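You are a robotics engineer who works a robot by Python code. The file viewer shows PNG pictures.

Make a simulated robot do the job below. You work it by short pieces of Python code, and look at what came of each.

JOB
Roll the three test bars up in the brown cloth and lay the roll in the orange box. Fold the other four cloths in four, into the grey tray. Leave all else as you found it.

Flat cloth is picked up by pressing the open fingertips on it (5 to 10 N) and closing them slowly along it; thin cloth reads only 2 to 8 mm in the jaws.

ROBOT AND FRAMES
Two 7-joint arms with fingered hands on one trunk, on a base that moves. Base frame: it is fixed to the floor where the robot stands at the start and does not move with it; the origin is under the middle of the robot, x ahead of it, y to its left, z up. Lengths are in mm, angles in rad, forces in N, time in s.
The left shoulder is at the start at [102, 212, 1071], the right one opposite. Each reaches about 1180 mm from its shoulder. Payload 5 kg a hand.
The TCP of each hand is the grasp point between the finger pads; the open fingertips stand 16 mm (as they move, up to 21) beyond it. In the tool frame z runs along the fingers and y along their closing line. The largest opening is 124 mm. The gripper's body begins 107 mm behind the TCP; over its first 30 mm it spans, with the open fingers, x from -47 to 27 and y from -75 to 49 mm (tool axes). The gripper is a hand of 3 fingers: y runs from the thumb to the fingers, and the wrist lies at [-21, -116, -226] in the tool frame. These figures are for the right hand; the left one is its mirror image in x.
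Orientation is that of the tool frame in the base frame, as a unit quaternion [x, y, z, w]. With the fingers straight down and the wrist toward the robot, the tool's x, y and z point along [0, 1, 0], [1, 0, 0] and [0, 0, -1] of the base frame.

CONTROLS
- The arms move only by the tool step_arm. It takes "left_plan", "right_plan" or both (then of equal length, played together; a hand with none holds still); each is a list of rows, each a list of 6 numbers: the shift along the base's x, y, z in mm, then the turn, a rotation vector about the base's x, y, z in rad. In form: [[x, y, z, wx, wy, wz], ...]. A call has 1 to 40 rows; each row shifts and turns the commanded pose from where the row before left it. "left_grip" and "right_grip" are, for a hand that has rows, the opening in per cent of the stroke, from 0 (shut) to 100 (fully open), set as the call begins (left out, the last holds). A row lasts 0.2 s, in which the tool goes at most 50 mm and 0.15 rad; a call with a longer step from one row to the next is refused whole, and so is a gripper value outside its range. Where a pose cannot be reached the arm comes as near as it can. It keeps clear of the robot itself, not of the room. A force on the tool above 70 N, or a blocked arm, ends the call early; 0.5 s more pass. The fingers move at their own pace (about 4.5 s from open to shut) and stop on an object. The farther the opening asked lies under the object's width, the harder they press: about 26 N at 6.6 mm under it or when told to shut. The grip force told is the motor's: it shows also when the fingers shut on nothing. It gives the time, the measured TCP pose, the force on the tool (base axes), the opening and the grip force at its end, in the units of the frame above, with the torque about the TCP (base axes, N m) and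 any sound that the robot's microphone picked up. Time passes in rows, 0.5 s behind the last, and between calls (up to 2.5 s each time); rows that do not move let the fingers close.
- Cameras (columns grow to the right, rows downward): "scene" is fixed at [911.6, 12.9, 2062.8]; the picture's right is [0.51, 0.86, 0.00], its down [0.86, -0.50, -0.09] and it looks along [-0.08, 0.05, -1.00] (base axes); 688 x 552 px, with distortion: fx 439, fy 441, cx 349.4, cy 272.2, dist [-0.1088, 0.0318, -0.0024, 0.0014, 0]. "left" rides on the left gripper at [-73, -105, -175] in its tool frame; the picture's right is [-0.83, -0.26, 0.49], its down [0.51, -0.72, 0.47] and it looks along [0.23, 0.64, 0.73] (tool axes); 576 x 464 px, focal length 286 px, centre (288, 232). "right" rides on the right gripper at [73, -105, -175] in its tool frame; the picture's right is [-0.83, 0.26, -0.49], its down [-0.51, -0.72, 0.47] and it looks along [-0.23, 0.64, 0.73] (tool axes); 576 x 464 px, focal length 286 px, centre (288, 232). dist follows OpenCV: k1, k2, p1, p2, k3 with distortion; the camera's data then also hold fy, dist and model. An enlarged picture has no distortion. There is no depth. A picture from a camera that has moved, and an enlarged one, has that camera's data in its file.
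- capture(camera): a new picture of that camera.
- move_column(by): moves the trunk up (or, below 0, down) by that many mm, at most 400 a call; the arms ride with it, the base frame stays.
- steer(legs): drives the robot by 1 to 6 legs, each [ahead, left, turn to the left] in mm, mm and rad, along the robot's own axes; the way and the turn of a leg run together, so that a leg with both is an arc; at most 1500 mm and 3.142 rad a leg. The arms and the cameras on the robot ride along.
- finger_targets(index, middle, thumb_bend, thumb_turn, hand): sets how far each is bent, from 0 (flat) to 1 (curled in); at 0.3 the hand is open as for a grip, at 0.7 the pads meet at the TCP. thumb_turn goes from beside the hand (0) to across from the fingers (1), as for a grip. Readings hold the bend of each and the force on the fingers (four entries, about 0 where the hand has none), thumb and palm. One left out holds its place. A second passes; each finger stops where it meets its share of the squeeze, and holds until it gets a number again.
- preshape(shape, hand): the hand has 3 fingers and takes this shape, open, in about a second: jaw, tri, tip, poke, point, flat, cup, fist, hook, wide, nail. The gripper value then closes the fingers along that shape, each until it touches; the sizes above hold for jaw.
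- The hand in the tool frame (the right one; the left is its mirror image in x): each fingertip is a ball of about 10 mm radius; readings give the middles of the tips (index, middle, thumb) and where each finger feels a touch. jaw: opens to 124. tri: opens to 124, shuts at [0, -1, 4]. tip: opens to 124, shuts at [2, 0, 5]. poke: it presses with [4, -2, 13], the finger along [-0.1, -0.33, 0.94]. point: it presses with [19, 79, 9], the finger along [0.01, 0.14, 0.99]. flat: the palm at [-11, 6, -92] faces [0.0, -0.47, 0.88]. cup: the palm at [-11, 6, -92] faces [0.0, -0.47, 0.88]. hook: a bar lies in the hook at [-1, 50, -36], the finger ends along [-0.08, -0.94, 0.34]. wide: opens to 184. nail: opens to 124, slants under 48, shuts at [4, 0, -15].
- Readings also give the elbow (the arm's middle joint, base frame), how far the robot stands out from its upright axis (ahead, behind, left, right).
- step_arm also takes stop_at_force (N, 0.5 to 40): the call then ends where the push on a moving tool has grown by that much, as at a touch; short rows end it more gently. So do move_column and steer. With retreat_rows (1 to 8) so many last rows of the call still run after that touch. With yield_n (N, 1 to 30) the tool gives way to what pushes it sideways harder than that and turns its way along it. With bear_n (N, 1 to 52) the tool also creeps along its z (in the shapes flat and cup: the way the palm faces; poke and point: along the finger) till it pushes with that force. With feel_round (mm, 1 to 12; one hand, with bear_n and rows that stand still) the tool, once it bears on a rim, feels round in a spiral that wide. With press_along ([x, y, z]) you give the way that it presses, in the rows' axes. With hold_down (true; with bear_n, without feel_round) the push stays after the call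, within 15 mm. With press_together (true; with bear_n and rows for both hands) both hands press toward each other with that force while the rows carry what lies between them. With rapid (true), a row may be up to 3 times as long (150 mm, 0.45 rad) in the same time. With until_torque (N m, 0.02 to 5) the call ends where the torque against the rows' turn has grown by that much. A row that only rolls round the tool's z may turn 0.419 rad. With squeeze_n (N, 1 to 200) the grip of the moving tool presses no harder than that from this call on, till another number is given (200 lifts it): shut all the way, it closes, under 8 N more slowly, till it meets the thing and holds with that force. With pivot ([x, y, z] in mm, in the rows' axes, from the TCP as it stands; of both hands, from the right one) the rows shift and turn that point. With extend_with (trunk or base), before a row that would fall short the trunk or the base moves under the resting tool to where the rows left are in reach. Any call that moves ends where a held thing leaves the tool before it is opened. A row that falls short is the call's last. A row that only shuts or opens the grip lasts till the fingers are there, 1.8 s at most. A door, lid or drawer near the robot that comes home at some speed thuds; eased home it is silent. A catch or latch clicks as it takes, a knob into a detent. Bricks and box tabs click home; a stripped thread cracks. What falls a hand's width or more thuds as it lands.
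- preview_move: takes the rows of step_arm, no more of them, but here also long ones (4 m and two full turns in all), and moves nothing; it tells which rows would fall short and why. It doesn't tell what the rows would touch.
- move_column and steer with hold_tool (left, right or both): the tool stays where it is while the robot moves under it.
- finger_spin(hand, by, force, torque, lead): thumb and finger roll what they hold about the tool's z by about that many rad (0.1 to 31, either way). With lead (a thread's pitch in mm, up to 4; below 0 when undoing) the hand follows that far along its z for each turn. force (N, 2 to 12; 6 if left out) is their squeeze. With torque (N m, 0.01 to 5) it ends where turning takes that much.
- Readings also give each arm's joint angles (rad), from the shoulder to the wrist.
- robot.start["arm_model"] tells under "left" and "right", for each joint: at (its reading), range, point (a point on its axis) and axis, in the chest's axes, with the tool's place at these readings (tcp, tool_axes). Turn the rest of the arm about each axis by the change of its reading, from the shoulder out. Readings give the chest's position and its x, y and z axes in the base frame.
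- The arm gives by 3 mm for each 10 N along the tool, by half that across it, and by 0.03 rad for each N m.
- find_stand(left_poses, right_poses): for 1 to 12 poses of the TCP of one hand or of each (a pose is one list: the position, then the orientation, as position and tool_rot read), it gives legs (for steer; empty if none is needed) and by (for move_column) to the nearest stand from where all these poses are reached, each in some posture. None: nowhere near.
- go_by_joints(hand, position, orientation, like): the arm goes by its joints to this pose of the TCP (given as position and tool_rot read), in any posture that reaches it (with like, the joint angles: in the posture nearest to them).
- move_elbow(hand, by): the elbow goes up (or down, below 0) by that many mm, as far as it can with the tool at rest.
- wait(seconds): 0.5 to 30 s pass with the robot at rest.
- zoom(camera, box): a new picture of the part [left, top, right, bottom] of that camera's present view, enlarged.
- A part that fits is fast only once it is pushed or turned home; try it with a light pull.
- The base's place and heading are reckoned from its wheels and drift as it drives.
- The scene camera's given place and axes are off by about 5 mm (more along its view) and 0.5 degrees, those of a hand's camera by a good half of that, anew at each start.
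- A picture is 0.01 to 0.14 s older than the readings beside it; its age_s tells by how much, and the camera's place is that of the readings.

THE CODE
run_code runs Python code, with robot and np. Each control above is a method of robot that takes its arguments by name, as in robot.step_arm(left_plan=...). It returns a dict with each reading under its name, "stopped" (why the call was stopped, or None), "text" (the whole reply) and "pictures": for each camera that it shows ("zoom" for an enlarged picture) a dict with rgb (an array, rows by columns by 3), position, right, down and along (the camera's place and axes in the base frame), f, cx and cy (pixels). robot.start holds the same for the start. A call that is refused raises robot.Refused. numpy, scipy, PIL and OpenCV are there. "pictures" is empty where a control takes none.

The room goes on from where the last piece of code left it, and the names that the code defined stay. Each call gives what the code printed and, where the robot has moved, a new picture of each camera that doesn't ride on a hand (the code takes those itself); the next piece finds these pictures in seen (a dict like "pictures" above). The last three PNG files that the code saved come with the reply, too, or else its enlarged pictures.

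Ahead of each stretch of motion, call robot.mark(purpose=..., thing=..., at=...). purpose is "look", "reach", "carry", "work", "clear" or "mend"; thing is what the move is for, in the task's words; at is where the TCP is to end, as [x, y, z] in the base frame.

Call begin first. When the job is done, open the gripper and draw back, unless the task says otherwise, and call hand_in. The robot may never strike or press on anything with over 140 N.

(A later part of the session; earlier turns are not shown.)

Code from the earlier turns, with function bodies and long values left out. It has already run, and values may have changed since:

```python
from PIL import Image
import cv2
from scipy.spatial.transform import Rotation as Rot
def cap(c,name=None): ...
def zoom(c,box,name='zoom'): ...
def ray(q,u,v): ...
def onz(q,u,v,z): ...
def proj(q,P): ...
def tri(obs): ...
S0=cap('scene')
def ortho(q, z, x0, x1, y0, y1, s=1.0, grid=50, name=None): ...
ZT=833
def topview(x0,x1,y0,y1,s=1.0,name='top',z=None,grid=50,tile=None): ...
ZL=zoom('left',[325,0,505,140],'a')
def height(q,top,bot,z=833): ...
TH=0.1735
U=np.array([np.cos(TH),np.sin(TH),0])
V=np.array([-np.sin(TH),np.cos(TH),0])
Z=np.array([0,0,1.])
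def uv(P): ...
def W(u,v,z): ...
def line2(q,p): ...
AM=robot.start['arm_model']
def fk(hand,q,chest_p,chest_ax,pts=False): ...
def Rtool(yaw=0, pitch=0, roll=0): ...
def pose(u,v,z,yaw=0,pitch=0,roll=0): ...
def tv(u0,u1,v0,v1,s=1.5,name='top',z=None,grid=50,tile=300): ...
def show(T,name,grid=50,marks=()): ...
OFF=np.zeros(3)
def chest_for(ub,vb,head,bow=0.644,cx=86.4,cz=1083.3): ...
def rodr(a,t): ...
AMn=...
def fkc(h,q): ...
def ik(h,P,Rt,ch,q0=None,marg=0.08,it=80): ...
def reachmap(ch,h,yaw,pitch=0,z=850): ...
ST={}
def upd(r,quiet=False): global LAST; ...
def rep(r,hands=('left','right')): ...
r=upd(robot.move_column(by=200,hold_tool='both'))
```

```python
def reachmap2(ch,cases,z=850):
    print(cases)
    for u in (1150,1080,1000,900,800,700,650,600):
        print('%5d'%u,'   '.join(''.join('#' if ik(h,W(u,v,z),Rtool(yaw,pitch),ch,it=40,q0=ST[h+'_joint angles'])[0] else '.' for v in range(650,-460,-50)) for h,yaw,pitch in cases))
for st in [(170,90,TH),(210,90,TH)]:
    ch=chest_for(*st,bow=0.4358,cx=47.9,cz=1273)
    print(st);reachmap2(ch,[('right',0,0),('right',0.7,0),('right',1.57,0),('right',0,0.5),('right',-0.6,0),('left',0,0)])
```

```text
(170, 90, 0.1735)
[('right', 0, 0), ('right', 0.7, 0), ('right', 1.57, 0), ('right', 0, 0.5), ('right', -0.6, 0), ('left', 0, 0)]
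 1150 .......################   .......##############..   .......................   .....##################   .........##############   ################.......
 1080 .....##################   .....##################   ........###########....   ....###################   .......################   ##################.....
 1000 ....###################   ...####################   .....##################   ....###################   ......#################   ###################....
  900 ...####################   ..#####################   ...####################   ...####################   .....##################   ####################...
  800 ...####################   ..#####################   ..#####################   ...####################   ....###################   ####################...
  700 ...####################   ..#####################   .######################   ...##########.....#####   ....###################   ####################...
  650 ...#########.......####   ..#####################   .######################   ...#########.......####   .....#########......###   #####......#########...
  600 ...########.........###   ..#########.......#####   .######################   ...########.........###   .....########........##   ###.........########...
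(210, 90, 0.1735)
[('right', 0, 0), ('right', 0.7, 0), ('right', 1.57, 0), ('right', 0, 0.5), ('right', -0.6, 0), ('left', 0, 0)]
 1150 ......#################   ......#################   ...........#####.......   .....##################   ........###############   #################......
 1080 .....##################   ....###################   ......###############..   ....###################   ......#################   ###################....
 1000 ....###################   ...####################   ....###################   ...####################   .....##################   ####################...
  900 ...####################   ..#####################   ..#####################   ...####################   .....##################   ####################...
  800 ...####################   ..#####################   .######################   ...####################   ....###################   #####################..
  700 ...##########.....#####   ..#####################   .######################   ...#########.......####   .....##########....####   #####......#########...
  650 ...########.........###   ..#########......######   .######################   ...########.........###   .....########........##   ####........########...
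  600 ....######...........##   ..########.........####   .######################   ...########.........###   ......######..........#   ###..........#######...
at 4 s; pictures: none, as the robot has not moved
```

```python
robot.mark(purpose='reach',thing='test bars',at=list(W(839,-456,1033)))
r=upd(robot.steer(legs=[[143,92,0.1705]]));print(r['text'])
L1=cap('left');R1=cap('right');S1=cap('scene')
```

```text
t 5.7 stopped None
  left uvz [805.6 549.1 985.4] F [-0.1  0.1 -0.4] gap 123.9 gf 0.0 ff [0.0, 0.1, 0.0, 0.0, 0.1, 0.0] elb [ 304.  710. 1046.]
  right uvz [ 841.2 -456.3 1034.8] F [-0.1 -0.2 -0.2] gap 123.9 gf 0.0 ff [0.0, 0.0, 0.0, 0.0, 0.1, 0.0] elb [ 308. -596. 1181.]
time: 5.7
left_position: [698.7, 679.9, 985.4]
left_tool_rot: [0.642, 0.767, -0.003, 0.001]
left_ft_force: [-0.1, 0.1, -0.4]
left_torque: [-0.01, -0.06, -0.03]
left_finger_gap: 123.9
left_grip_force: 0.0
left_shape: jaw
left_bend: [0.3, 0.3, 0.3, 0.97]
left_finger forces: [0.0, 0.1, 0.0, 0.0, 0.1, 0.0]
left_fingertips: [[-8.8, 71.4, 3.8], [16.4, 71.7, 5.2], [-0.5, -72.0, 2.1]]
left_joint angles: [0.658, 1.063, -0.002, 2.016, 0.948, -1.391, 0.398]
left_elbow: [176.8, 751.8, 1046.2]
right_position: [907.3, -304.2, 1034.8]
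right_tool_rot: [0.643, 0.766, -0.002, -0.002]
right_ft_force: [-0.1, -0.2, -0.2]
right_torque: [0.03, -0.03, 0.02]
right_finger_gap: 123.9
right_grip_force: 0.0
right_shape: jaw
right_bend: [0.3, 0.3, 0.3, 0.97]
right_finger forces: [0.0, 0.0, 0.0, 0.0, 0.1, 0.0]
right_fingertips: [[8.6, 70.2, 3.7], [-15.5, 72.6, 4.5], [-0.4, -71.7, 2.0]]
right_joint angles: [0.979, 1.353, -0.405, 1.841, 1.201, -1.162, 0.38]
right_elbow: [406.2, -533.9, 1181.2]
trunk travel left (down, up): [-457.0, 106.0]
robot x, y, heading: [130.9, 108.6, 0.177]
stands out: [780.0, 260.0, 720.0, 760.0]
chest position: [182.6, 112.6, 1273.0]
chest axes: [[0.8931, 0.1571, -0.4215], [-0.1731, 0.9849, 0.0004], [0.4152, 0.0725, 0.9068]]
at 6 s; pictures: scene, left.png, right.png, scene.png
```

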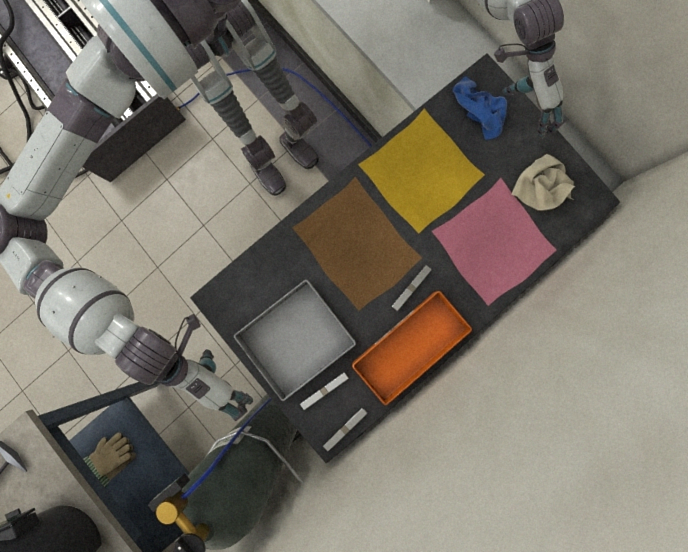

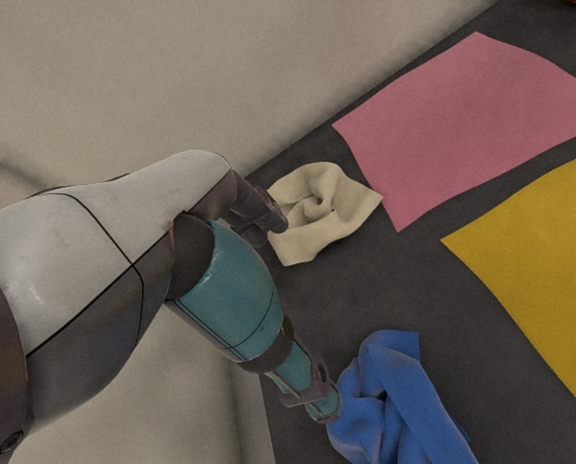

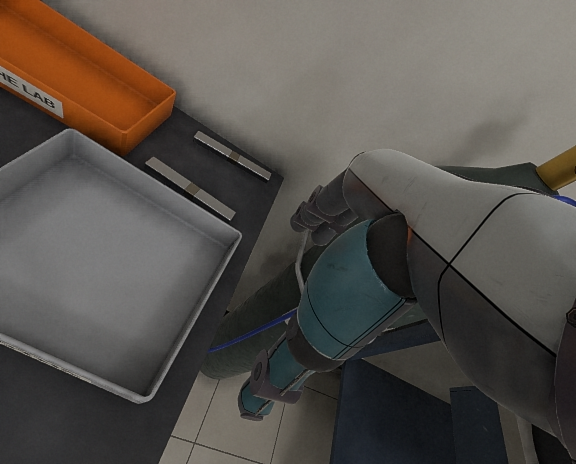

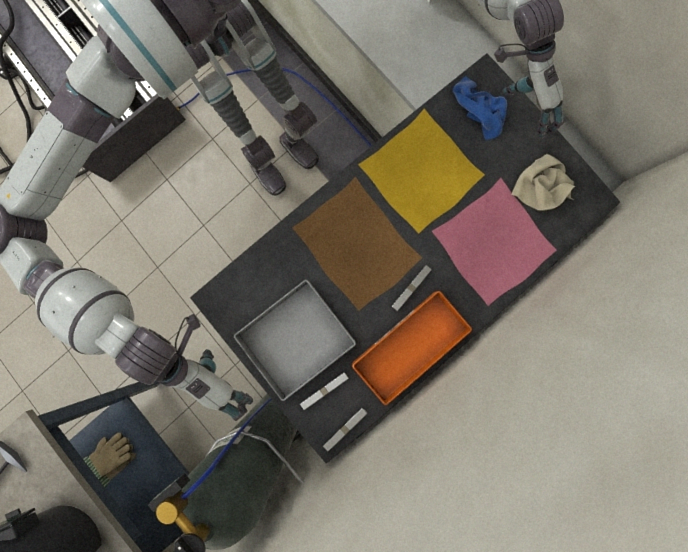

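```python
def hv(q,u0,u1,v0,v1,s=2,z=None,name=None,grid=50):
    z=ZT+2 if z is None else z
    H=int((u1-u0)*s);Wd=int((v1-v0)*s)
    A,B=np.meshgrid(u1-(np.arange(H)+.5)/s,v1-(np.arange(Wd)+.5)/s,indexing='ij')
    P=A.reshape(-1,1)*U+B.reshape(-1,1)*V+z*Z
    m=proj(q,P).reshape(H,Wd,2).astype(np.float32)
    out=cv2.remap(q['rgb'],m[...,0],m[...,1],cv2.INTER_CUBIC)
    out[((P-np.array(q['position']))@np.array(q['along'])<=0).reshape(H,Wd)]=0
    T=dict(rgb=out,u0=u0,u1=u1,v0=v0,v1=v1,s=s)
    if name: show(T,name,grid)
    return T
for p in [(332,125),(476,32),(398,232),(440,240)]: print('L',uv(onz(L1,*p,835)))
for p in [(556,251),(490,305),(502,178),(484,176)]: print('S',uv(onz(S1,*p,835)))
ZR1=zoom('right',[130,100,300,240],'a')
ZL1=zoom('left',[250,140,410,280],'b')
tv(560,1120,400,700,2,'c')
```

```text
L [1148.223  432.491  835.   ]
L [1138.205  176.63   835.   ]
L [891.614 444.913 835.   ]
L [856.691 412.59  835.   ]
S [1151.302  423.514  835.   ]
S [1139.242  172.277  835.   ]
S [890.527 445.961 835.   ]
S [852.05  408.795 835.   ]
at 6 s; pictures: a.png, b.png, c.png
```

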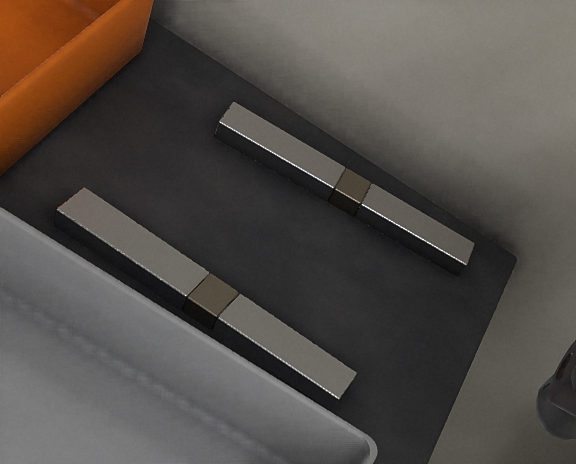

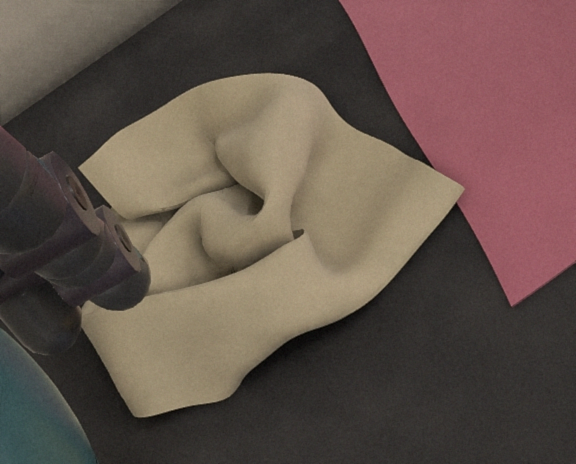

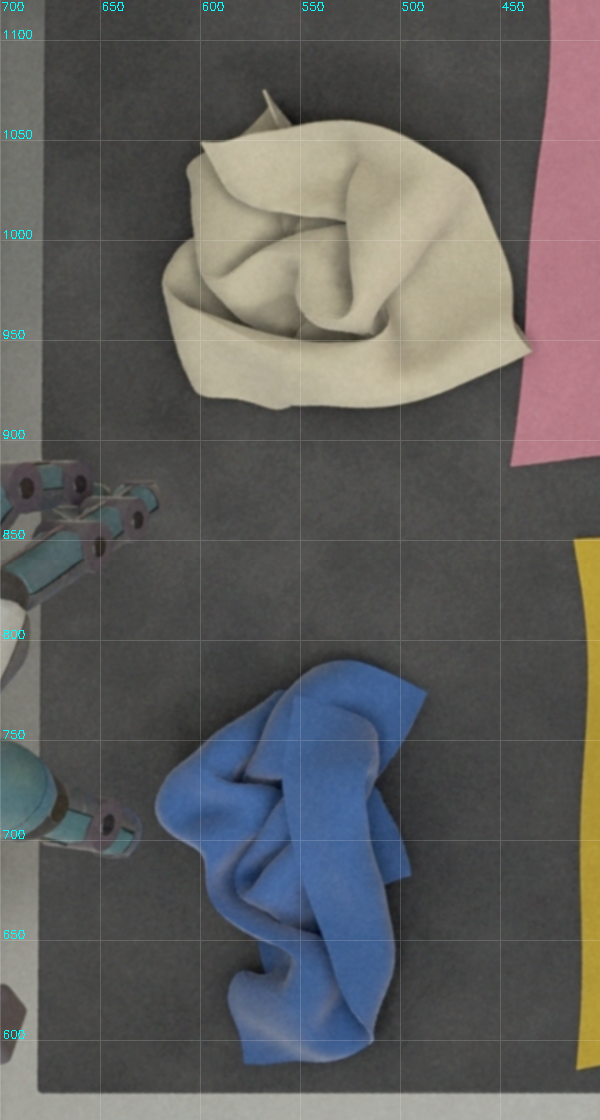

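```python
for nm,pts in dict(b2=[(57,209),(83,187),(357,372),(339,398)],b3=[(219,122),(233,101),(475,243),(467,264)]).items():
    P=uv(np.array([onz(ZR1,*p,843) for p in pts]));d=P[0]+P[1]-P[2]-P[3];print(nm,P.mean(0),np.arctan2(-d[0],d[1]),np.linalg.norm(P-np.roll(P,1,0),axis=1))
ZA=zoom('scene',[165,335,275,430],'a')
ZB=zoom('scene',[485,45,595,145],'b')
ZC=zoom('right',[220,130,470,430],'c')
```

```text
b2 [1029.691 -327.476  843.   ] -0.07118041616410826 [149.334  18.871 149.638  19.369]
b3 [1146.53  -351.245  843.   ] 0.08077216270218987 [149.794  19.865 150.394  18.951]
at 6 s; pictures: a.png, b.png, c.png
```

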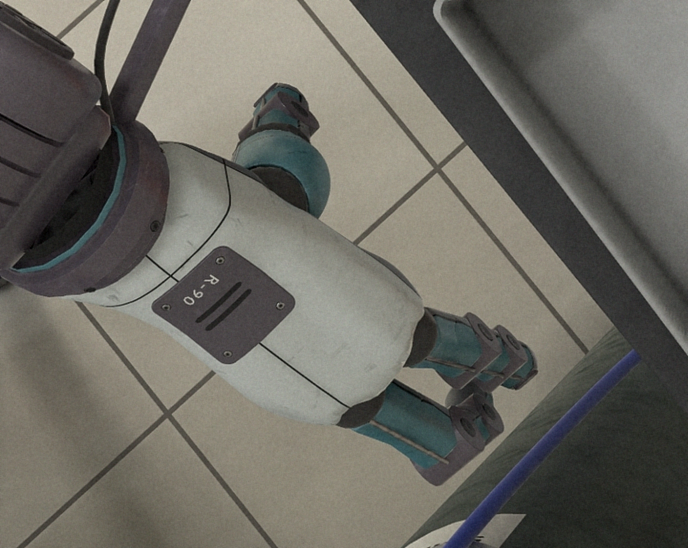

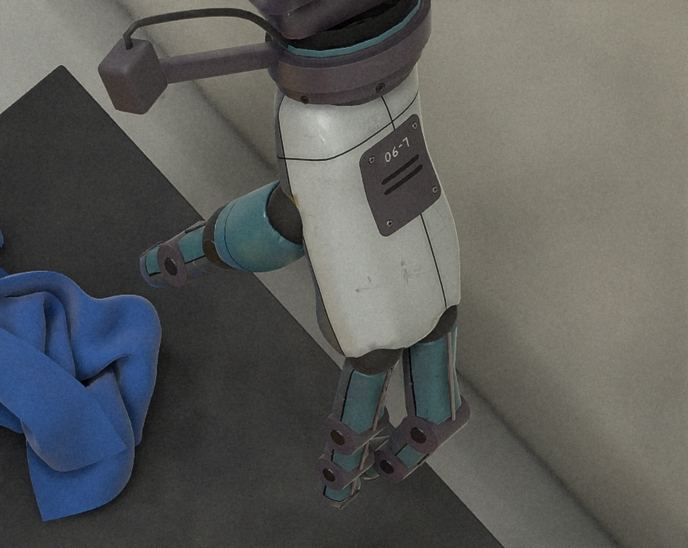

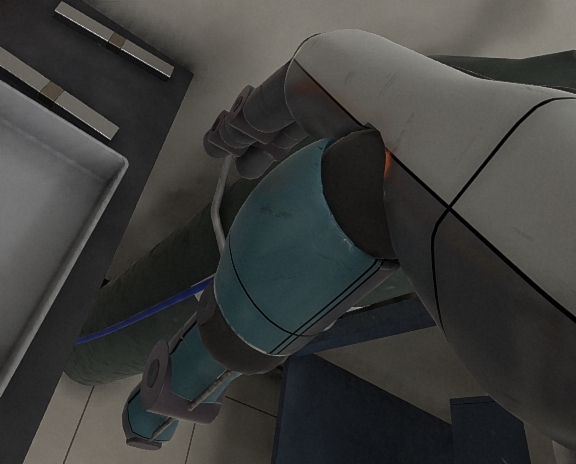

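```python
def Rm(h): return Rot.from_quat(ST[h+'_tool_rot']).as_matrix()
def tool(h,P): return Rm(h).T@(np.array(P)-np.array(ST[h+'_position']))
for a,b in [((338,437),(72,185)),((329,474),(122,235))]:
    P,e=tri([(ZB,*a),(ZL1,*b)]);print(tool('left',P),e)
def onx(h,q,u,v,x):
    o,d=ray(q,u,v);o=tool(h,o);d=Rm(h).T@d;return o+d*(x-o[0])/d[0]
for p in [(237,104),(220,119)]: print('R index pins',[onx('right',ZC,*p,x) for x in (18,22,26)])
print('thumb pin',[onx('right',ZC,153,374,x) for x in (10,14,18)],[onx('right',ZC,207,310,x) for x in (10,16,20)])
for p in [(338,437),(329,474),(372,357),(172,267),(209,248),(285,212)]: print(p,onx('left',ZB,*p,-20))
print(proj(ZC,[np.array(ST['right_position'])+Rm('right')@np.array(t) for t in ST['right_fingertips']]))
print(proj(ZB,[np.array(ST['left_position'])+Rm('left')@np.array(t) for t in ST['left_fingertips']]))
print(proj(ZA,[np.array(ST['right_position'])+Rm('right')@np.array(t) for t in ST['right_fingertips']]))
```

```text
[-25.103  49.618 -45.027] [0.3, 0.3]
[-22.021  59.618 -14.689] [0.1, 0.1]
R index pins [array([ 18.   ,  70.701, -27.438]), array([ 22.   ,  58.102, -38.036]), array([ 26.   ,  45.503, -48.634])]
R index pins [array([18.   , 73.633, -9.028]), array([ 22.   ,  60.824, -20.944]), array([ 26.   ,  48.016, -32.86 ])]
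thumb pin [array([ 10.   , -62.363,  -9.722]), array([ 14.   , -65.051, -20.102]), array([ 18.   , -67.738, -30.482])] [array([ 10.   , -44.45 , -40.343]), array([ 16.   , -50.164, -53.036]), array([ 20.   , -53.974, -61.499])]
(338, 437) [-20.     49.242 -36.633]
(329, 474) [-20.     59.491 -11.276]
(372, 357) [-20.     33.414 -95.287]
(172, 267) [-20.    -68.832 -31.67 ]
(209, 248) [-20.    -59.661 -62.565]
(285, 212) [ -20.     -41.506 -119.389]
[[220.398 143.109]
 [253.442 161.618]
 [155.499 413.807]]
[[347.688 489.772]
 [382.885 460.49 ]
 [170.921 272.678]]
[[538.851 370.037]
 [498.355 412.123]
 [309.281 123.681]]
at 6 s; pictures: none, as the robot has not moved
```

```python
from scipy.interpolate import PchipInterpolator
def cur(h): return uv(ST[h+'_position']),Rm(h)
def ypr(h):
    R0=np.array([[0,1,0],[1,0,0],[0,0,-1.]]).T
    y,p,r=Rot.from_matrix(Rm(h)@R0.T).as_euler('ZYX');return np.array([y-TH,-p,r])
CMD={}
def curve(h,way,start=None):
    # way: list of (u,v,z,yaw,pitch,roll); returns fine samples and their cost (in rows at full speed)
    s0=np.r_[cur(h)[0],ypr(h)] if start is None else np.array(start,float)
    K=[s0]
    for w in way:
        w=list(w);w=w+list(K[-1][len(w):]);K.append(np.array(w,float))
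    K=np.array(K);d=np.maximum(np.linalg.norm(np.diff(K[:,:3],axis=0),axis=1),np.linalg.norm(np.diff(K[:,3:],axis=0),axis=1)*333)+1e-3
    t=np.r_[0,np.cumsum(d)];f=PchipInterpolator(t,K,axis=0);S=f(np.linspace(0,t[-1],400))
    c=np.r_[0,np.cumsum(np.maximum(np.linalg.norm(np.diff(S[:,:3],axis=0),axis=1),np.linalg.norm(np.diff(S[:,3:],axis=0),axis=1)*333)+1e-6)]
    return S,c
def ease(n):
    if n<=2: return np.linspace(0,1,n+1)
    w=np.minimum(1,np.minimum(np.arange(n)+0.8,np.arange(n)[::-1]+0.6)/2.0);return np.r_[0,np.cumsum(w)]/w.sum()
def rows_of(X):
    out=[]
    for a,b in zip(X[:-1],X[1:]):
        out.append([float(x) for x in np.r_[W(*(b[:3]-a[:3])),Rot.from_matrix(Rtool(*b[3:])@Rtool(*a[3:]).T).as_rotvec()]])
    return out
def plan(left=None,right=None,step=42,n=None,cmd=False):
    C={h:curve(h,w,CMD.get(h) if cmd else None) for h,w in(('left',left),('right',right)) if w is not None}
    L=max(c[-1] for S,c in C.values())
    if n is None:
        n=1
        while np.diff(ease(n)).max()*L>step: n+=1
    X={h:np.stack([np.interp(ease(n)*c[-1],c,S[:,k]) for k in range(6)],1) for h,(S,c) in C.items()}
    return X
def prev(X):
    r=robot.preview_move(**{h+'_plan':rows_of(x) for h,x in X.items()});return r['text']
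def play(X,lg=None,rg=None,hold=0,quiet=False,check=True,**kw):
    a={h+'_plan':rows_of(x)+[[0]*6]*hold for h,x in X.items()}
    if check:
        t=robot.preview_move(**a)['text']
        if 'short' in t and 'no row' not in t.lower() and 'none' not in t.lower(): print('PREVIEW',t);raise RuntimeError('preview')
    if lg is not None:a['left_grip']=float(lg/1.24)
    if rg is not None:a['right_grip']=float(rg/1.24)
    r=robot.step_arm(**a,**kw);upd(r,True)
    for h,x in X.items(): CMD[h]=x[-1].copy()
    if not quiet: rep(r,list(X))
    extra=[l for l in r['text'].split('\n') if not any(l.startswith(k) for k in('left_','right_','time','trunk','robot x','stands','chest'))]
    if extra: print('  >>',extra)
    return r
def go(left=None,right=None,step=42,n=None,cmd=False,**kw): return play(plan(left,right,step,n,cmd),**kw)
def mk(p,thing,at): robot.mark(purpose=p,thing=thing,at=[float(x) for x in W(*at[:3])])
X=plan(left=[(880,300,985,0.08,0.03,0),(950,36,915,0.16,0.05,0)],right=[(960,-380,985),(1022,-331,915,-0.08,0,0)])
print(len(X['left']),prev(X))
```

```text
16 every row is in reach
left fingertips at the last pose, as now bent (base frame): [[1000.0, 215.0, 914.0], [993.0, 239.0, 913.0], [862.0, 176.0, 909.0]]
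right fingertips at the last pose, as now bent (base frame): [[1134.0, -133.0, 911.0], [1137.0, -158.0, 910.0], [992.0, -156.0, 913.0]]
at 6 s; pictures: scene
```

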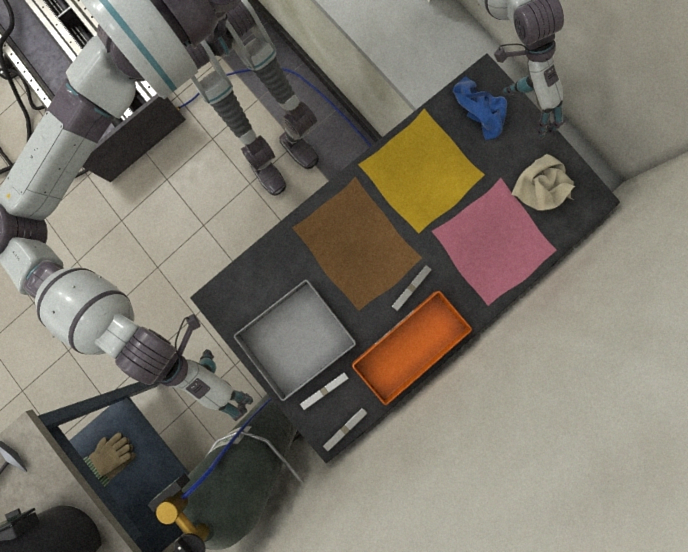

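```python
def play(X,lg=None,rg=None,hold=0,quiet=False,check=True,**kw):
    a={h+'_plan':rows_of(x)+[[0]*6]*hold for h,x in X.items()}
    if check:
        t=robot.preview_move(**a)['text']
        if not t.startswith('every row is in reach'): print('PREVIEW',t);raise RuntimeError('preview')
    if lg is not None:a['left_grip']=float(lg/1.24)
    if rg is not None:a['right_grip']=float(rg/1.24)
    r=robot.step_arm(**a,**kw);upd(r,True)
    for h,x in X.items(): CMD[h]=x[-1].copy()
    if not quiet: rep(r,list(X))
    extra=[l for l in r['text'].split('\n') if not any(l.startswith(k) for k in('left_','right_','time','trunk','robot x','stands','chest'))]
    if extra: print('  >>',extra)
    return r
mk('reach','test bars',(950,36,915))
upd(robot.preshape(shape='tip',hand='left'),True);upd(robot.preshape(shape='tip',hand='right'),True)
r=go(left=[(880,300,985,0.08,0.03,0),(950,36,915,0.16,0.05,0)],right=[(960,-380,985),(1022,-331,915,-0.08,0,0)],lg=35,rg=35)
print(r['text'])
L2=cap('left');R2=cap('right');ZA=zoom('scene',[270,230,470,450],'a')
```

```text
t 11.3 stopped None
  left uvz [950.1  36.2 914.8] F [-0.1  0.1 -0.6] gap 35.1 gf 0.0 ff [0.0, 0.0, 0.1, 0.1, 0.1, 0.0] elb [576. 357. 952.]
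  right uvz [1021.4 -330.7  914.8] F [-0.2 -0.1 -0.2] gap 34.3 gf 0.1 ff [0.1, 0.0, 0.0, 0.0, 0.0, 0.0] elb [ 489. -463. 1048.]
  >> ["left joints allow a turn about the tool's z of: [4.014, -1.047]", "right joints allow a turn about the tool's z of: [2.618, -1.92]"]
time: 11.3
left_position: [929.6, 199.7, 914.8]
left_tool_rot: [0.58, 0.814, 0.02, 0.013]
left_ft_force: [-0.1, 0.1, -0.6]
left_torque: [-0.02, -0.07, -0.01]
left_finger_gap: 35.1
left_grip_force: 0.0
left_shape: tip
left_bend: [0.58, 0.93, 0.58, 1.0]
left_finger forces: [0.0, 0.0, 0.1, 0.1, 0.1, 0.0]
left_fingertips: [[-2.3, 27.5, 5.6], [12.8, -4.0, -56.2], [0.1, -27.9, 3.0]]
left_joint angles: [1.237, 0.19, -0.819, 1.679, 0.145, -1.693, 0.939]
left_elbow: [506.1, 450.9, 951.9]
right_position: [1063.2, -149.4, 914.8]
right_tool_rot: [0.672, 0.74, -0.002, 0.001]
right_ft_force: [-0.2, -0.1, -0.2]
right_torque: [0.02, -0.04, 0.01]
right_finger_gap: 34.3
right_grip_force: 0.1
right_shape: tip
right_bend: [0.58, 0.93, 0.59, 1.0]
right_finger forces: [0.1, 0.0, 0.0, 0.0, 0.0, 0.0]
right_fingertips: [[1.2, 26.7, 4.5], [-13.0, -3.5, -57.9], [0.7, -28.7, 4.1]]
right_joint angles: [1.248, 0.81, -0.625, 1.478, 0.756, -1.237, 0.442]
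right_elbow: [561.8, -371.8, 1047.9]
left joints allow a turn about the tool's z of: [4.014, -1.047]
right joints allow a turn about the tool's z of: [2.618, -1.92]
trunk travel left (down, up): [-457.0, 106.0]
robot x, y, heading: [131.0, 108.7, 0.177]
stands out: [930.0, 260.0, 360.0, 640.0]
chest position: [183.3, 113.5, 1272.5]
chest axes: [[0.8927, 0.1569, -0.4225], [-0.1731, 0.9849, -0.0001], [0.4162, 0.0732, 0.9063]]
at 11 s; pictures: scene, left.png, right.png, a.png
```

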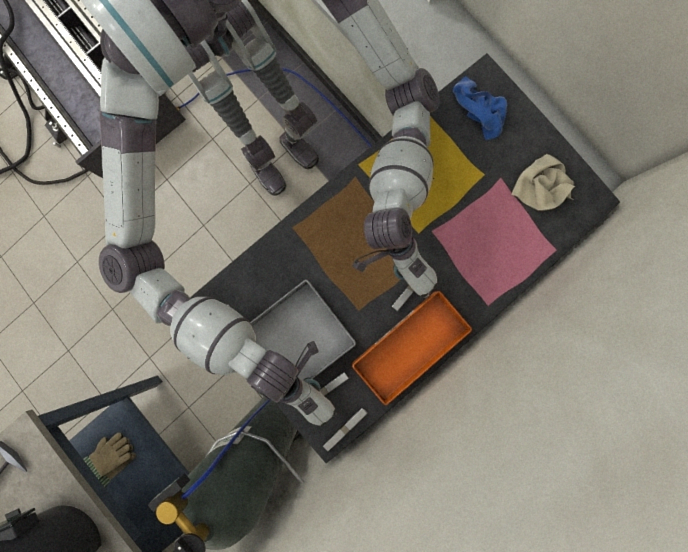

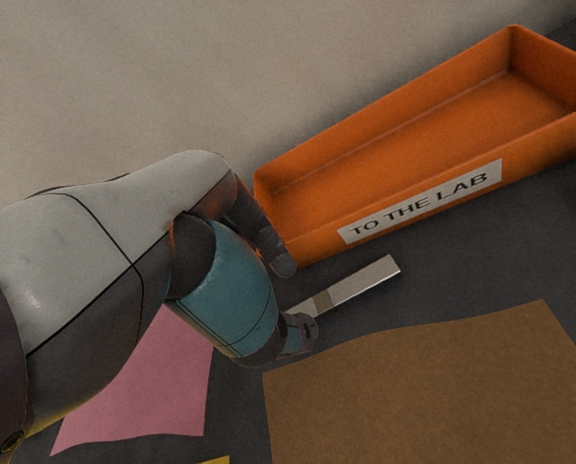

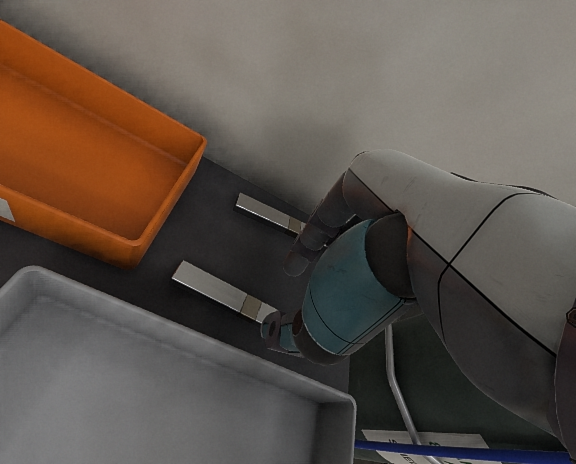

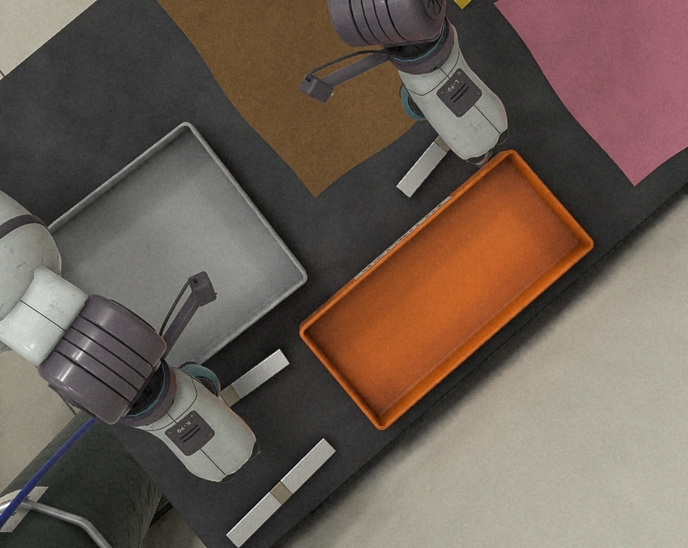

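```python
ZL2=zoom('left',[255,215,415,345],'a');ZR2=zoom('right',[160,180,330,330],'b')
```

```text
at 11 s; pictures: a.png, b.png
```

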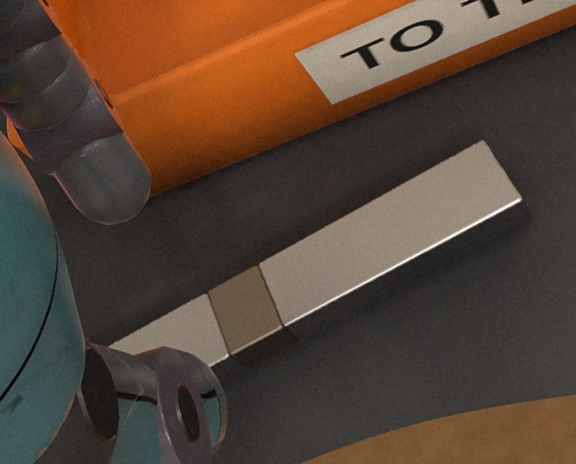

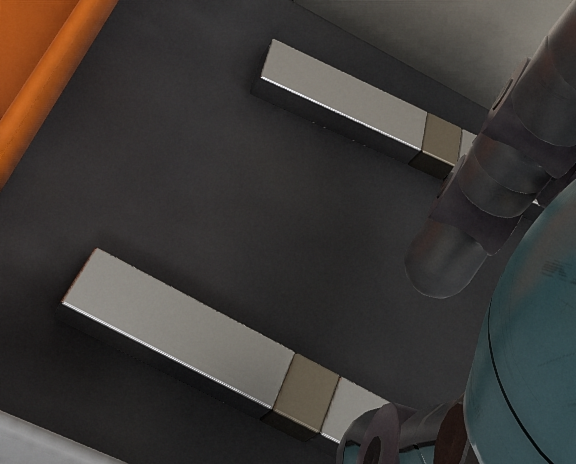

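```python
def barfit(q,end,band):
    for z in (840,843,846):
        E=uv(np.array([onz(q,*p,z) for p in end]));B=uv(np.array([onz(q,*p,z) for p in band]))
        d=E.mean(0)-B.mean(0);d=d*np.sign(d[1])
        print(z,'mid',B.mean(0),'half',np.linalg.norm(d).round(1),'w',np.linalg.norm(E[0]-E[1]).round(1),'yaw',np.arctan2(-d[0],d[1]).round(3))
barfit(ZL2,[(485,141),(523,200)],[(208,293),(259,264),(284,326),(230,356)])
barfit(ZR2,[(97,248),(62,302)],[(295,353),(340,376),(321,433),(273,408)])
barfit(ZR2,[(273,39),(261,77)],[(427,112),(462,128),(457,166),(421,150)])
print(tri([(ZR2,62,302),(ZR1,57,209)]),tri([(ZR2,261,77),(ZR1,219,122)]),tri([(ZL2,523,200),(ZL,453,146)]))
print('box rim L',[uv(onz(L2,*p,879)) for p in [(286,241),(575,112),(255,172),(514,25)]],'foot',[uv(onz(L2,*p,833)) for p in [(298,268),(575,148)]])
print('box rim R',[uv(onz(R2,*p,879)) for p in [(136,246),(206,139)]],'tray rim',[uv(onz(R2,*p,883)) for p in [(34,266),(352,395),(250,353)]])
print('brown L',[uv(onz(L2,*p,835)) for p in [(262,373),(543,299),(410,326)]])
print('table far edge R',[uv(onz(R2,*p,833)) for p in [(215,162),(290,206)]])
```

```text
840 mid [968.949  36.621 840.   ] half 76.7 w 19.4 yaw 0.168
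843 mid [967.491  35.51  843.   ] half 75.8 w 19.2 yaw 0.168
846 mid [966.033  34.399 846.   ] half 74.8 w 19.0 yaw 0.168
840 mid [1031.042 -328.186  840.   ] half 76.2 w 19.4 yaw -0.074
843 mid [1029.746 -327.23   843.   ] half 75.3 w 19.2 yaw -0.074
846 mid [1028.45  -326.274  846.   ] half 74.3 w 19.0 yaw -0.074
840 mid [1150.213 -351.547  840.   ] half 76.0 w 19.4 yaw 0.082
843 mid [1147.488 -350.311  843.   ] half 75.1 w 19.2 yaw 0.082
846 mid [1144.763 -349.075  846.   ] half 74.2 w 18.9 yaw 0.082
(array([1054.8  ,  -70.534,  841.125]), [0.3, 0.3]) (array([1165.009,  -76.615,  839.767]), [0.2, 0.2]) (array([963.564, 127.29 , 840.892]), [0.7, 0.7])
box rim L [array([1024.883,   48.446,  879.   ]), array([1024.936, -195.21 ,  879.   ]), array([1157.667,   81.435,  879.   ]), array([1158.528, -227.702,  879.   ])] foot [array([1020.449,   60.682,  833.   ]), array([1028.329, -204.871,  833.   ])]
box rim R [array([1022.181, -218.489,  879.   ]), array([1160.217, -217.473,  879.   ])] tray rim [array([ 982.878, -178.418,  883.   ]), array([ 976.91 , -418.516,  883.   ]), array([ 979.667, -323.634,  883.   ])]
brown L [array([922.042, 113.924, 835.   ]), array([ 920.272, -119.542,  835.   ]), array([926.861, -30.698, 835.   ])]
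table far edge R [array([1184.312, -233.588,  833.   ]), array([1181.8  , -341.514,  833.   ])]
at 11 s; pictures: none, as the robot has not moved
```

```python
def tips(h): return np.array([np.array(ST[h+'_position'])+Rm(h)@np.array(t) for t in ST[h+'_fingertips']])
print(proj(ZL2,tips('left')),proj(ZR2,tips('right')))
mk('reach','test bar',(967.5,35.5,849))
r=upd(robot.move_elbow(hand='left',by=150));print(ST['left_joint angles'])
r=go(left=[(963,35.3,885,0.168,0.05,0),(967,35,858,0.168,0.05,0)],step=25)
L3=cap('left');ZL3=zoom('left',[220,200,400,380],'a')
```

```text
[[ 100.82   172.082]
 [-113.282  219.989]
 [ 155.947  401.162]] [[444.027 262.594]
 [631.29  296.799]
 [385.987 460.88 ]]
t 12.9 stopped None
  left uvz [950.5  36.2 914.3] F [ 0.3  0.  -0.3] gap 35.4 gf 0.0 ff [0.1, 0.0, 0.0, 0.1, 0.0, 0.1] elb [ 641.  440. 1096.]
  right uvz [1021.4 -330.6  914.3] F [-0.1 -0.3  0. ] gap 34.3 gf 0.0 ff [0.1, 0.0, 0.0, 0.0, 0.1, 0.0] elb [ 488. -463. 1048.]
[1.607, 0.387, -1.333, 1.681, 0.529, -1.541, 1.354]
t 14.2 stopped None
  left uvz [966.   34.9 858.4] F [-0.9 -0.4  0.1] gap 35.1 gf 0.0 ff [0.7, 0.0, 0.0, 0.0, 0.0, 0.0] elb [ 638.  429. 1075.]
  >> ["left joints allow a turn about the tool's z of: [3.84, -1.92]"]
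at 14 s; pictures: scene, left.png, a.png
```

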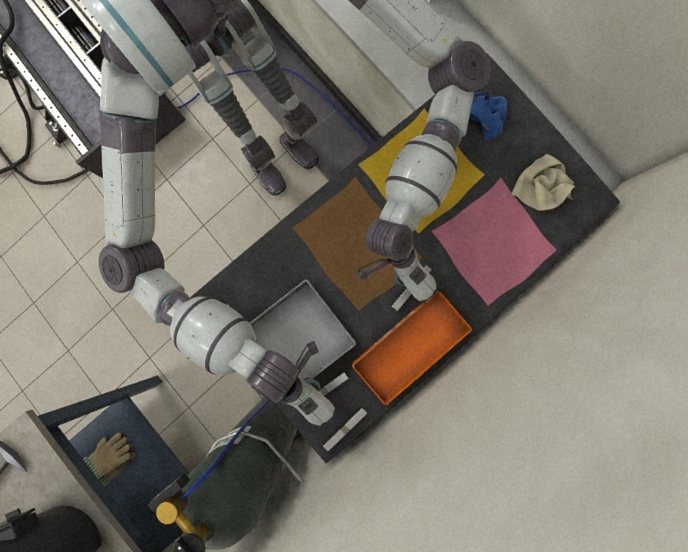

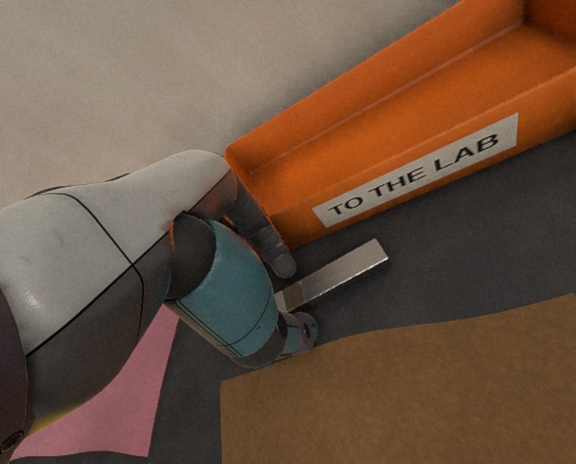

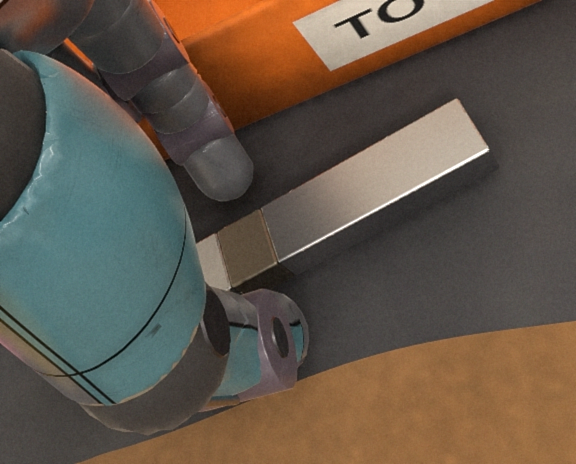

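```python
print(LAST['text'])
barfit(ZL3,[(458,98),(490,150)],[(216,233),(262,208),(278,262),(230,290)])
print('box foot',[uv(onz(L3,*p,833)) for p in [(297,249),(575,132)]],[uv(onz(L3,*p,879)) for p in [(225,152),(575,76)]])
print(proj(ZL3,tips('left')),uv(tips('left')))
```

```text
time: 14.2
left_position: [945.5, 201.1, 858.4]
left_tool_rot: [0.576, 0.817, 0.02, 0.013]
left_ft_force: [-0.8, -0.5, 0.1]
left_torque: [0.07, -0.08, 0.02]
left_finger_gap: 35.1
left_grip_force: 0.0
left_shape: tip
left_bend: [0.58, 0.93, 0.58, 1.0]
left_finger forces: [0.7, 0.0, 0.0, 0.0, 0.0, 0.0]
left_fingertips: [[-2.3, 27.5, 5.6], [12.8, -4.0, -56.2], [0.1, -27.9, 3.0]]
left_touch: [[-3.1, 47.7, -30.1], -, -]
left_joint angles: [1.567, 0.363, -1.372, 1.59, 0.482, -1.459, 1.37]
left_elbow: [554.1, 533.0, 1075.0]
right_position: [1063.5, -149.5, 915.1]
right_tool_rot: [0.672, 0.74, -0.001, 0.001]
right_ft_force: [-0.3, -0.1, 0.0]
right_torque: [0.03, -0.04, 0.01]
right_finger_gap: 34.3
right_grip_force: 0.1
right_shape: tip
right_bend: [0.58, 0.93, 0.59, 1.0]
right_finger forces: [0.0, 0.1, 0.1, 0.0, 0.0, 0.1]
right_fingertips: [[1.2, 26.7, 4.5], [-13.0, -3.5, -57.9], [0.7, -28.7, 4.1]]
right_joint angles: [1.248, 0.81, -0.625, 1.478, 0.756, -1.237, 0.442]
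right_elbow: [561.9, -372.1, 1047.9]
left joints allow a turn about the tool's z of: [3.84, -1.92]
trunk travel left (down, up): [-457.0, 106.0]
robot x, y, heading: [131.0, 108.7, 0.177]
stands out: [930.0, 260.0, 440.0, 640.0]
chest position: [183.3, 113.4, 1272.8]
chest axes: [[0.8929, 0.1569, -0.4221], [-0.173, 0.9849, 0.0], [0.4157, 0.0731, 0.9065]]
840 mid [970.15   37.697 840.   ] half 77.8 w 20.1 yaw 0.169
843 mid [968.496  36.191 843.   ] half 76.5 w 19.8 yaw 0.169
846 mid [966.841  34.684 846.   ] half 75.3 w 19.4 yaw 0.169
box foot [array([1018.101,   32.332,  833.   ]), array([1018.663, -179.403,  833.   ])] [array([1155.244,   85.494,  879.   ]), array([1019.261, -172.345,  879.   ])]
[[217.305 163.293]
 [ 62.461 197.318]
 [256.612 328.466]] [[993.747  37.268 854.113]
 [957.304  46.253 914.368]
 [938.673  30.297 854.074]]
at 14 s; pictures: none, as the robot has not moved
```

```python
r=go(left=[(964.5,34.5,854,0.168,0.12,0)],lg=29,n=2)
r=go(left=[(964.5,34.5,844,0.168,0.12,0)],n=4,stop_at_force=3)
print(ST['left_fingertips'],LAST.get('left_touch'),uv(tips('left')))
ZL3=zoom('left',[220,200,400,380],'a')
```

```text
t 15.1 stopped None
  left uvz [965.5  34.9 858. ] F [2.1 0.2 4.7] gap 28.1 gf 0.1 ff [0.0, 0.0, 0.1, 0.1, 5.2, 0.0] elb [ 634.  434. 1070.]
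  >> ["left joints allow a turn about the tool's z of: [3.84, -1.92]"]
t 15.8 stopped stopped in row 1 (left hand): the force on the tool changed by as much as was asked; the commanded pose now lies on the row's line, as far along as the tool got
  left uvz [966.2  34.7 860.3] F [ 0.7 -0.1  2.2] gap 28.4 gf 0.0 ff [0.1, 0.1, 0.0, 0.0, 2.5, 0.0] elb [ 634.  433. 1070.]
  >> ["left joints allow a turn about the tool's z of: [3.84, -1.92]", "stopped in row 1 (left hand): the force on the tool changed by as much as was asked; the commanded pose now lies on the row's line, as far along as the tool got"]
[[-1.1, 25.4, 4.9], [12.8, -4.0, -56.2], [1.6, -29.2, 3.4]] [None, None, [-4.2, -34.3, 16.7]] [[991.815  38.051 858.511]
 [953.356  45.785 915.536]
 [937.78   31.372 853.388]]
at 16 s; pictures: scene, a.png
```

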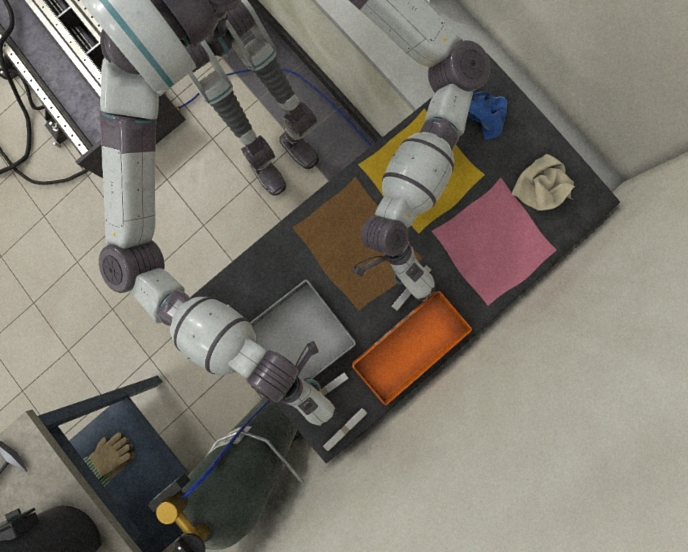

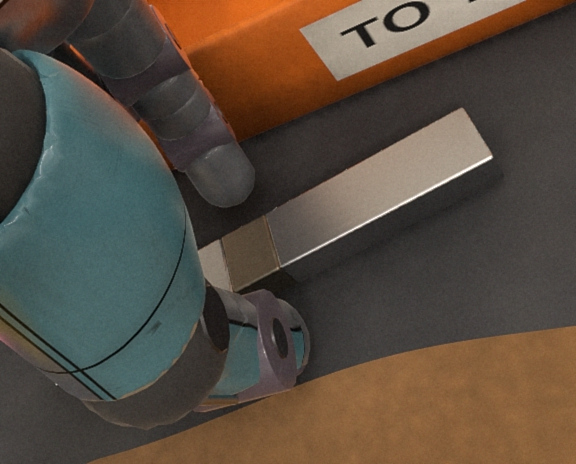

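```python
ZT=839.5
r=go(left=[(963.5,33,857.5,0.168,0.03,0)],n=2)
print(LAST.get('left_touch'))
def still(h,n): 
    s=CMD.get(h,np.r_[cur(h)[0],ypr(h)]);return np.array([s]*(n+1))
r=play({'left':still('left',6)},lg=0,bear_n=2.5,squeeze_n=18)
print(ST['left_fingertips'],LAST.get('left_touch'),uv(tips('left')))
ZL3=zoom('left',[220,200,400,380],'a')
```

```text
t 16.9 stopped None
  left uvz [962.3  32.9 856.7] F [-0.3  0.2  1.5] gap 28.9 gf 0.0 ff [0.0, 0.0, 0.1, 0.0, 1.5, 0.0] elb [ 636.  429. 1072.]
  >> ["left joints allow a turn about the tool's z of: [3.84, -1.92]"]
[None, None, [-4.9, -30.8, 16.6]]
t 20.0 stopped None
  left uvz [962.1  32.6 855.8] F [0.4 0.1 2.4] gap 15.9 gf 18.1 ff [16.8, 0.0, 0.0, 0.0, 18.1, 0.0] elb [ 635.  428. 1071.]
  >> ["left joints allow a turn about the tool's z of: [3.84, -1.92]"]
[[-2.1, 17.7, 4.9], [12.1, -2.7, -70.9], [0.3, -16.4, 3.3]] [[-1.5, 11.6, 5.5], None, [-0.3, -9.9, 5.5]] [[980.004  33.427 851.384]
 [955.54   43.817 926.597]
 [945.936  30.254 852.055]]
at 20 s; pictures: scene, a.png
```

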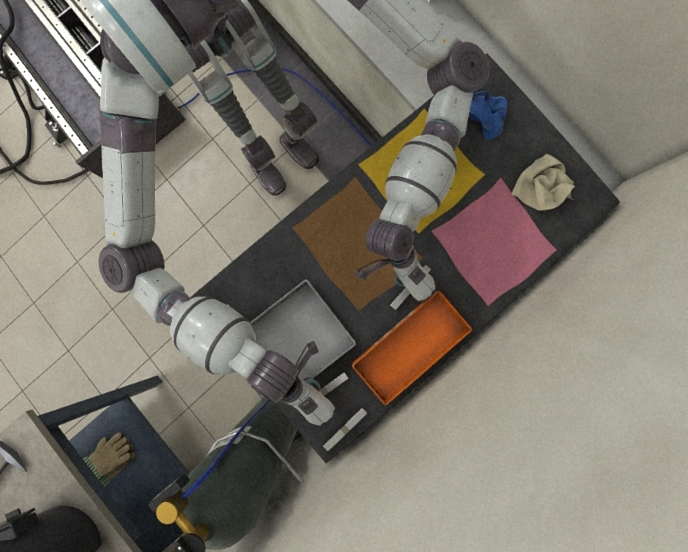

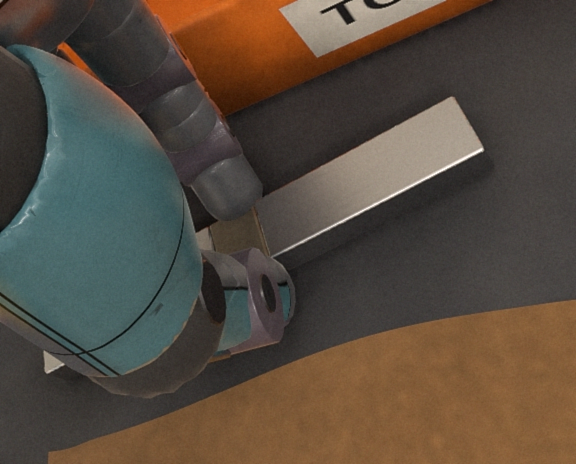

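```python
print('brown L',[uv(onz(L2,*p,841)) for p in [(262,373),(543,299),(410,326)]],uv(onz(ZL3,49,451,841)))
for z in (846,849.5):
    print(uv(np.mean([onz(ZR2,*p,z) for p in [(295,353),(340,376),(321,433),(273,408)]],0)))
mk('carry','test bar',(812,-6,875))
r=go(left=[(958,32,880,0.16,0.02,0),(880,12,892,0.06,0,0),(814,-5,872,-0.02,0,0)],right=[(1025,-326,890,-0.074,-0.02,0),(1027,-325.5,870,-0.074,-0.02,0)],rg=31,step=30)
print(ST['left_torque'],ST['left_fingertips'],LAST.get('left_touch'),LAST.get('right_touch'))
ZL4=zoom('left',[120,150,520,464],'a');ZR4=zoom('right',[160,200,360,380],'b')
```

```text
brown L [array([920.314, 109.886, 841.   ]), array([ 918.586, -117.959,  841.   ]), array([925.017, -31.254, 841.   ])] [921.833 108.527 841.   ]
[1028.45  -326.274  846.   ]
[1026.938 -325.159  849.5  ]
t 22.0 stopped None
  left uvz [815.2  -4.9 870.6] F [-0.2 -0.1 -3.2] gap 15.7 gf 18.5 ff [15.6, 0.1, 0.0, 0.0, 15.0, 0.1] elb [ 620.  452. 1057.]
  right uvz [1027.5 -326.   869.7] F [-0.1  0.1  0. ] gap 31.1 gf 0.1 ff [0.0, 0.0, 0.0, 0.0, 0.0, 0.0] elb [ 490. -451. 1033.]
  >> ["left joints allow a turn about the tool's z of: [4.189, -1.571]", "right joints allow a turn about the tool's z of: [2.443, -1.745]"]
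[-0.01, -0.05, 0.0] [[-2.1, 17.7, 4.9], [12.1, -2.7, -70.9], [0.3, -16.4, 3.3]] [[-1.8, 10.2, 5.2], None, [0.1, -8.9, 5.7]] None
at 22 s; pictures: scene, a.png, b.png
```

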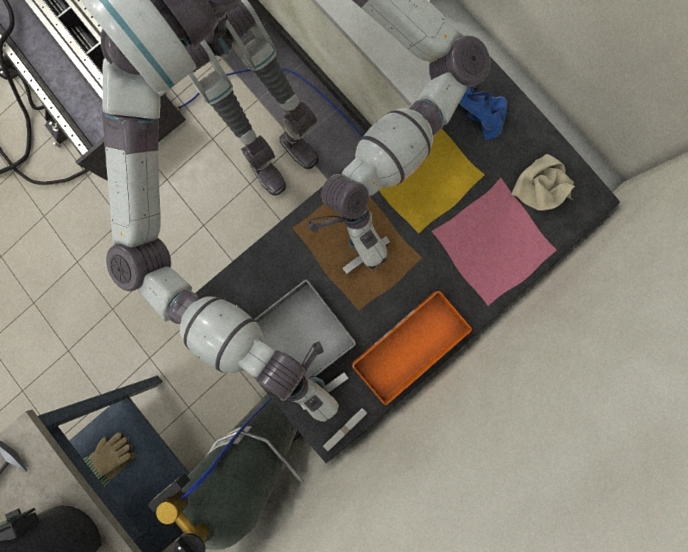

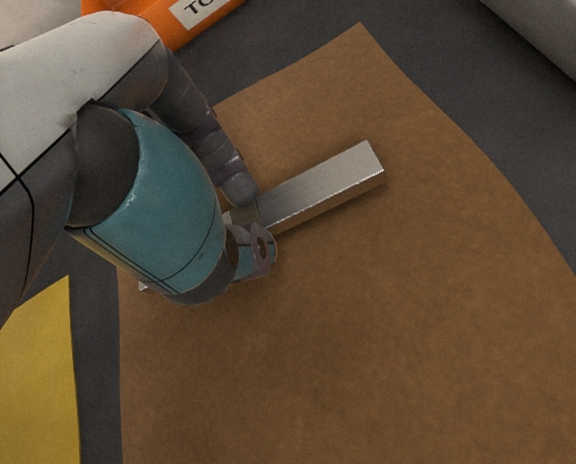

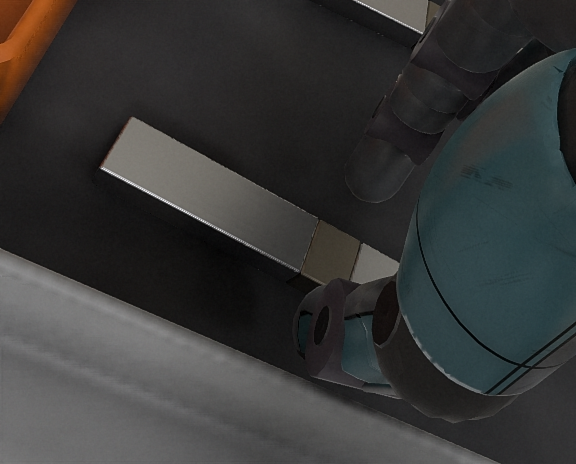

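```python
print([uv(onz(ZL4,*p,841)) for p in [(360,22),(430,98),(500,173),(575,275),(118,260),(120,350),(121,460)]])
print('bar',[uv(onz(ZL4,*p,865)) for p in [(367,140),(385,169),(139,290)]])
barfit(ZR4,[(133,117),(100,166)],[(318,219),(361,243),(348,287),(301,269)])
```

```text
[array([ 913.941, -117.256,  841.   ]), array([ 836.417, -119.412,  841.   ]), array([ 783.545, -121.177,  841.   ]), array([ 736.01 , -117.357,  841.   ]), array([849.497, 100.643, 841.   ]), array([793.582, 105.167, 841.   ]), array([742.051, 110.302, 841.   ])]
bar [array([818.782, -79.374, 865.   ]), array([800.63 , -79.073, 865.   ]), array([808.671,  67.197, 865.   ])]
840 mid [1032.731 -328.624  840.   ] half 76.5 w 19.3 yaw -0.064
843 mid [1031.267 -327.4    843.   ] half 75.4 w 19.0 yaw -0.064
846 mid [1029.804 -326.176  846.   ] half 74.3 w 18.7 yaw -0.064
at 22 s; pictures: none, as the robot has not moved
```

```python
mk('carry','test bar',(815,-7,858))
r=go(left=[(815,-7,858.5,0.01,0,0)],right=[(1028.5,-325.3,858,-0.068,0,0)],n=3)
print(LAST.get('left_touch'),LAST.get('right_touch'))
```

```text
t 22.9 stopped None
  left uvz [814.7  -7.2 858.5] F [ 0.1 -0.2 -2.6] gap 15.7 gf 17.7 ff [15.6, 0.0, 0.1, 0.0, 15.1, 0.1] elb [ 617.  447. 1049.]
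  right uvz [1029.1 -325.3  858.1] F [ 1.4 -0.   0.8] gap 31.1 gf 0.1 ff [0.1, 0.1, 0.1, 0.1, 1.7, 0.0] elb [ 487. -451. 1028.]
  >> ["left joints allow a turn about the tool's z of: [4.189, -1.571]", "right joints allow a turn about the tool's z of: [1.745, -1.745]"]
[[-1.7, 10.7, 4.5], None, [-0.9, -8.9, 5.2]] [None, None, [0.2, -50.9, -27.2]]
at 23 s; pictures: scene
```

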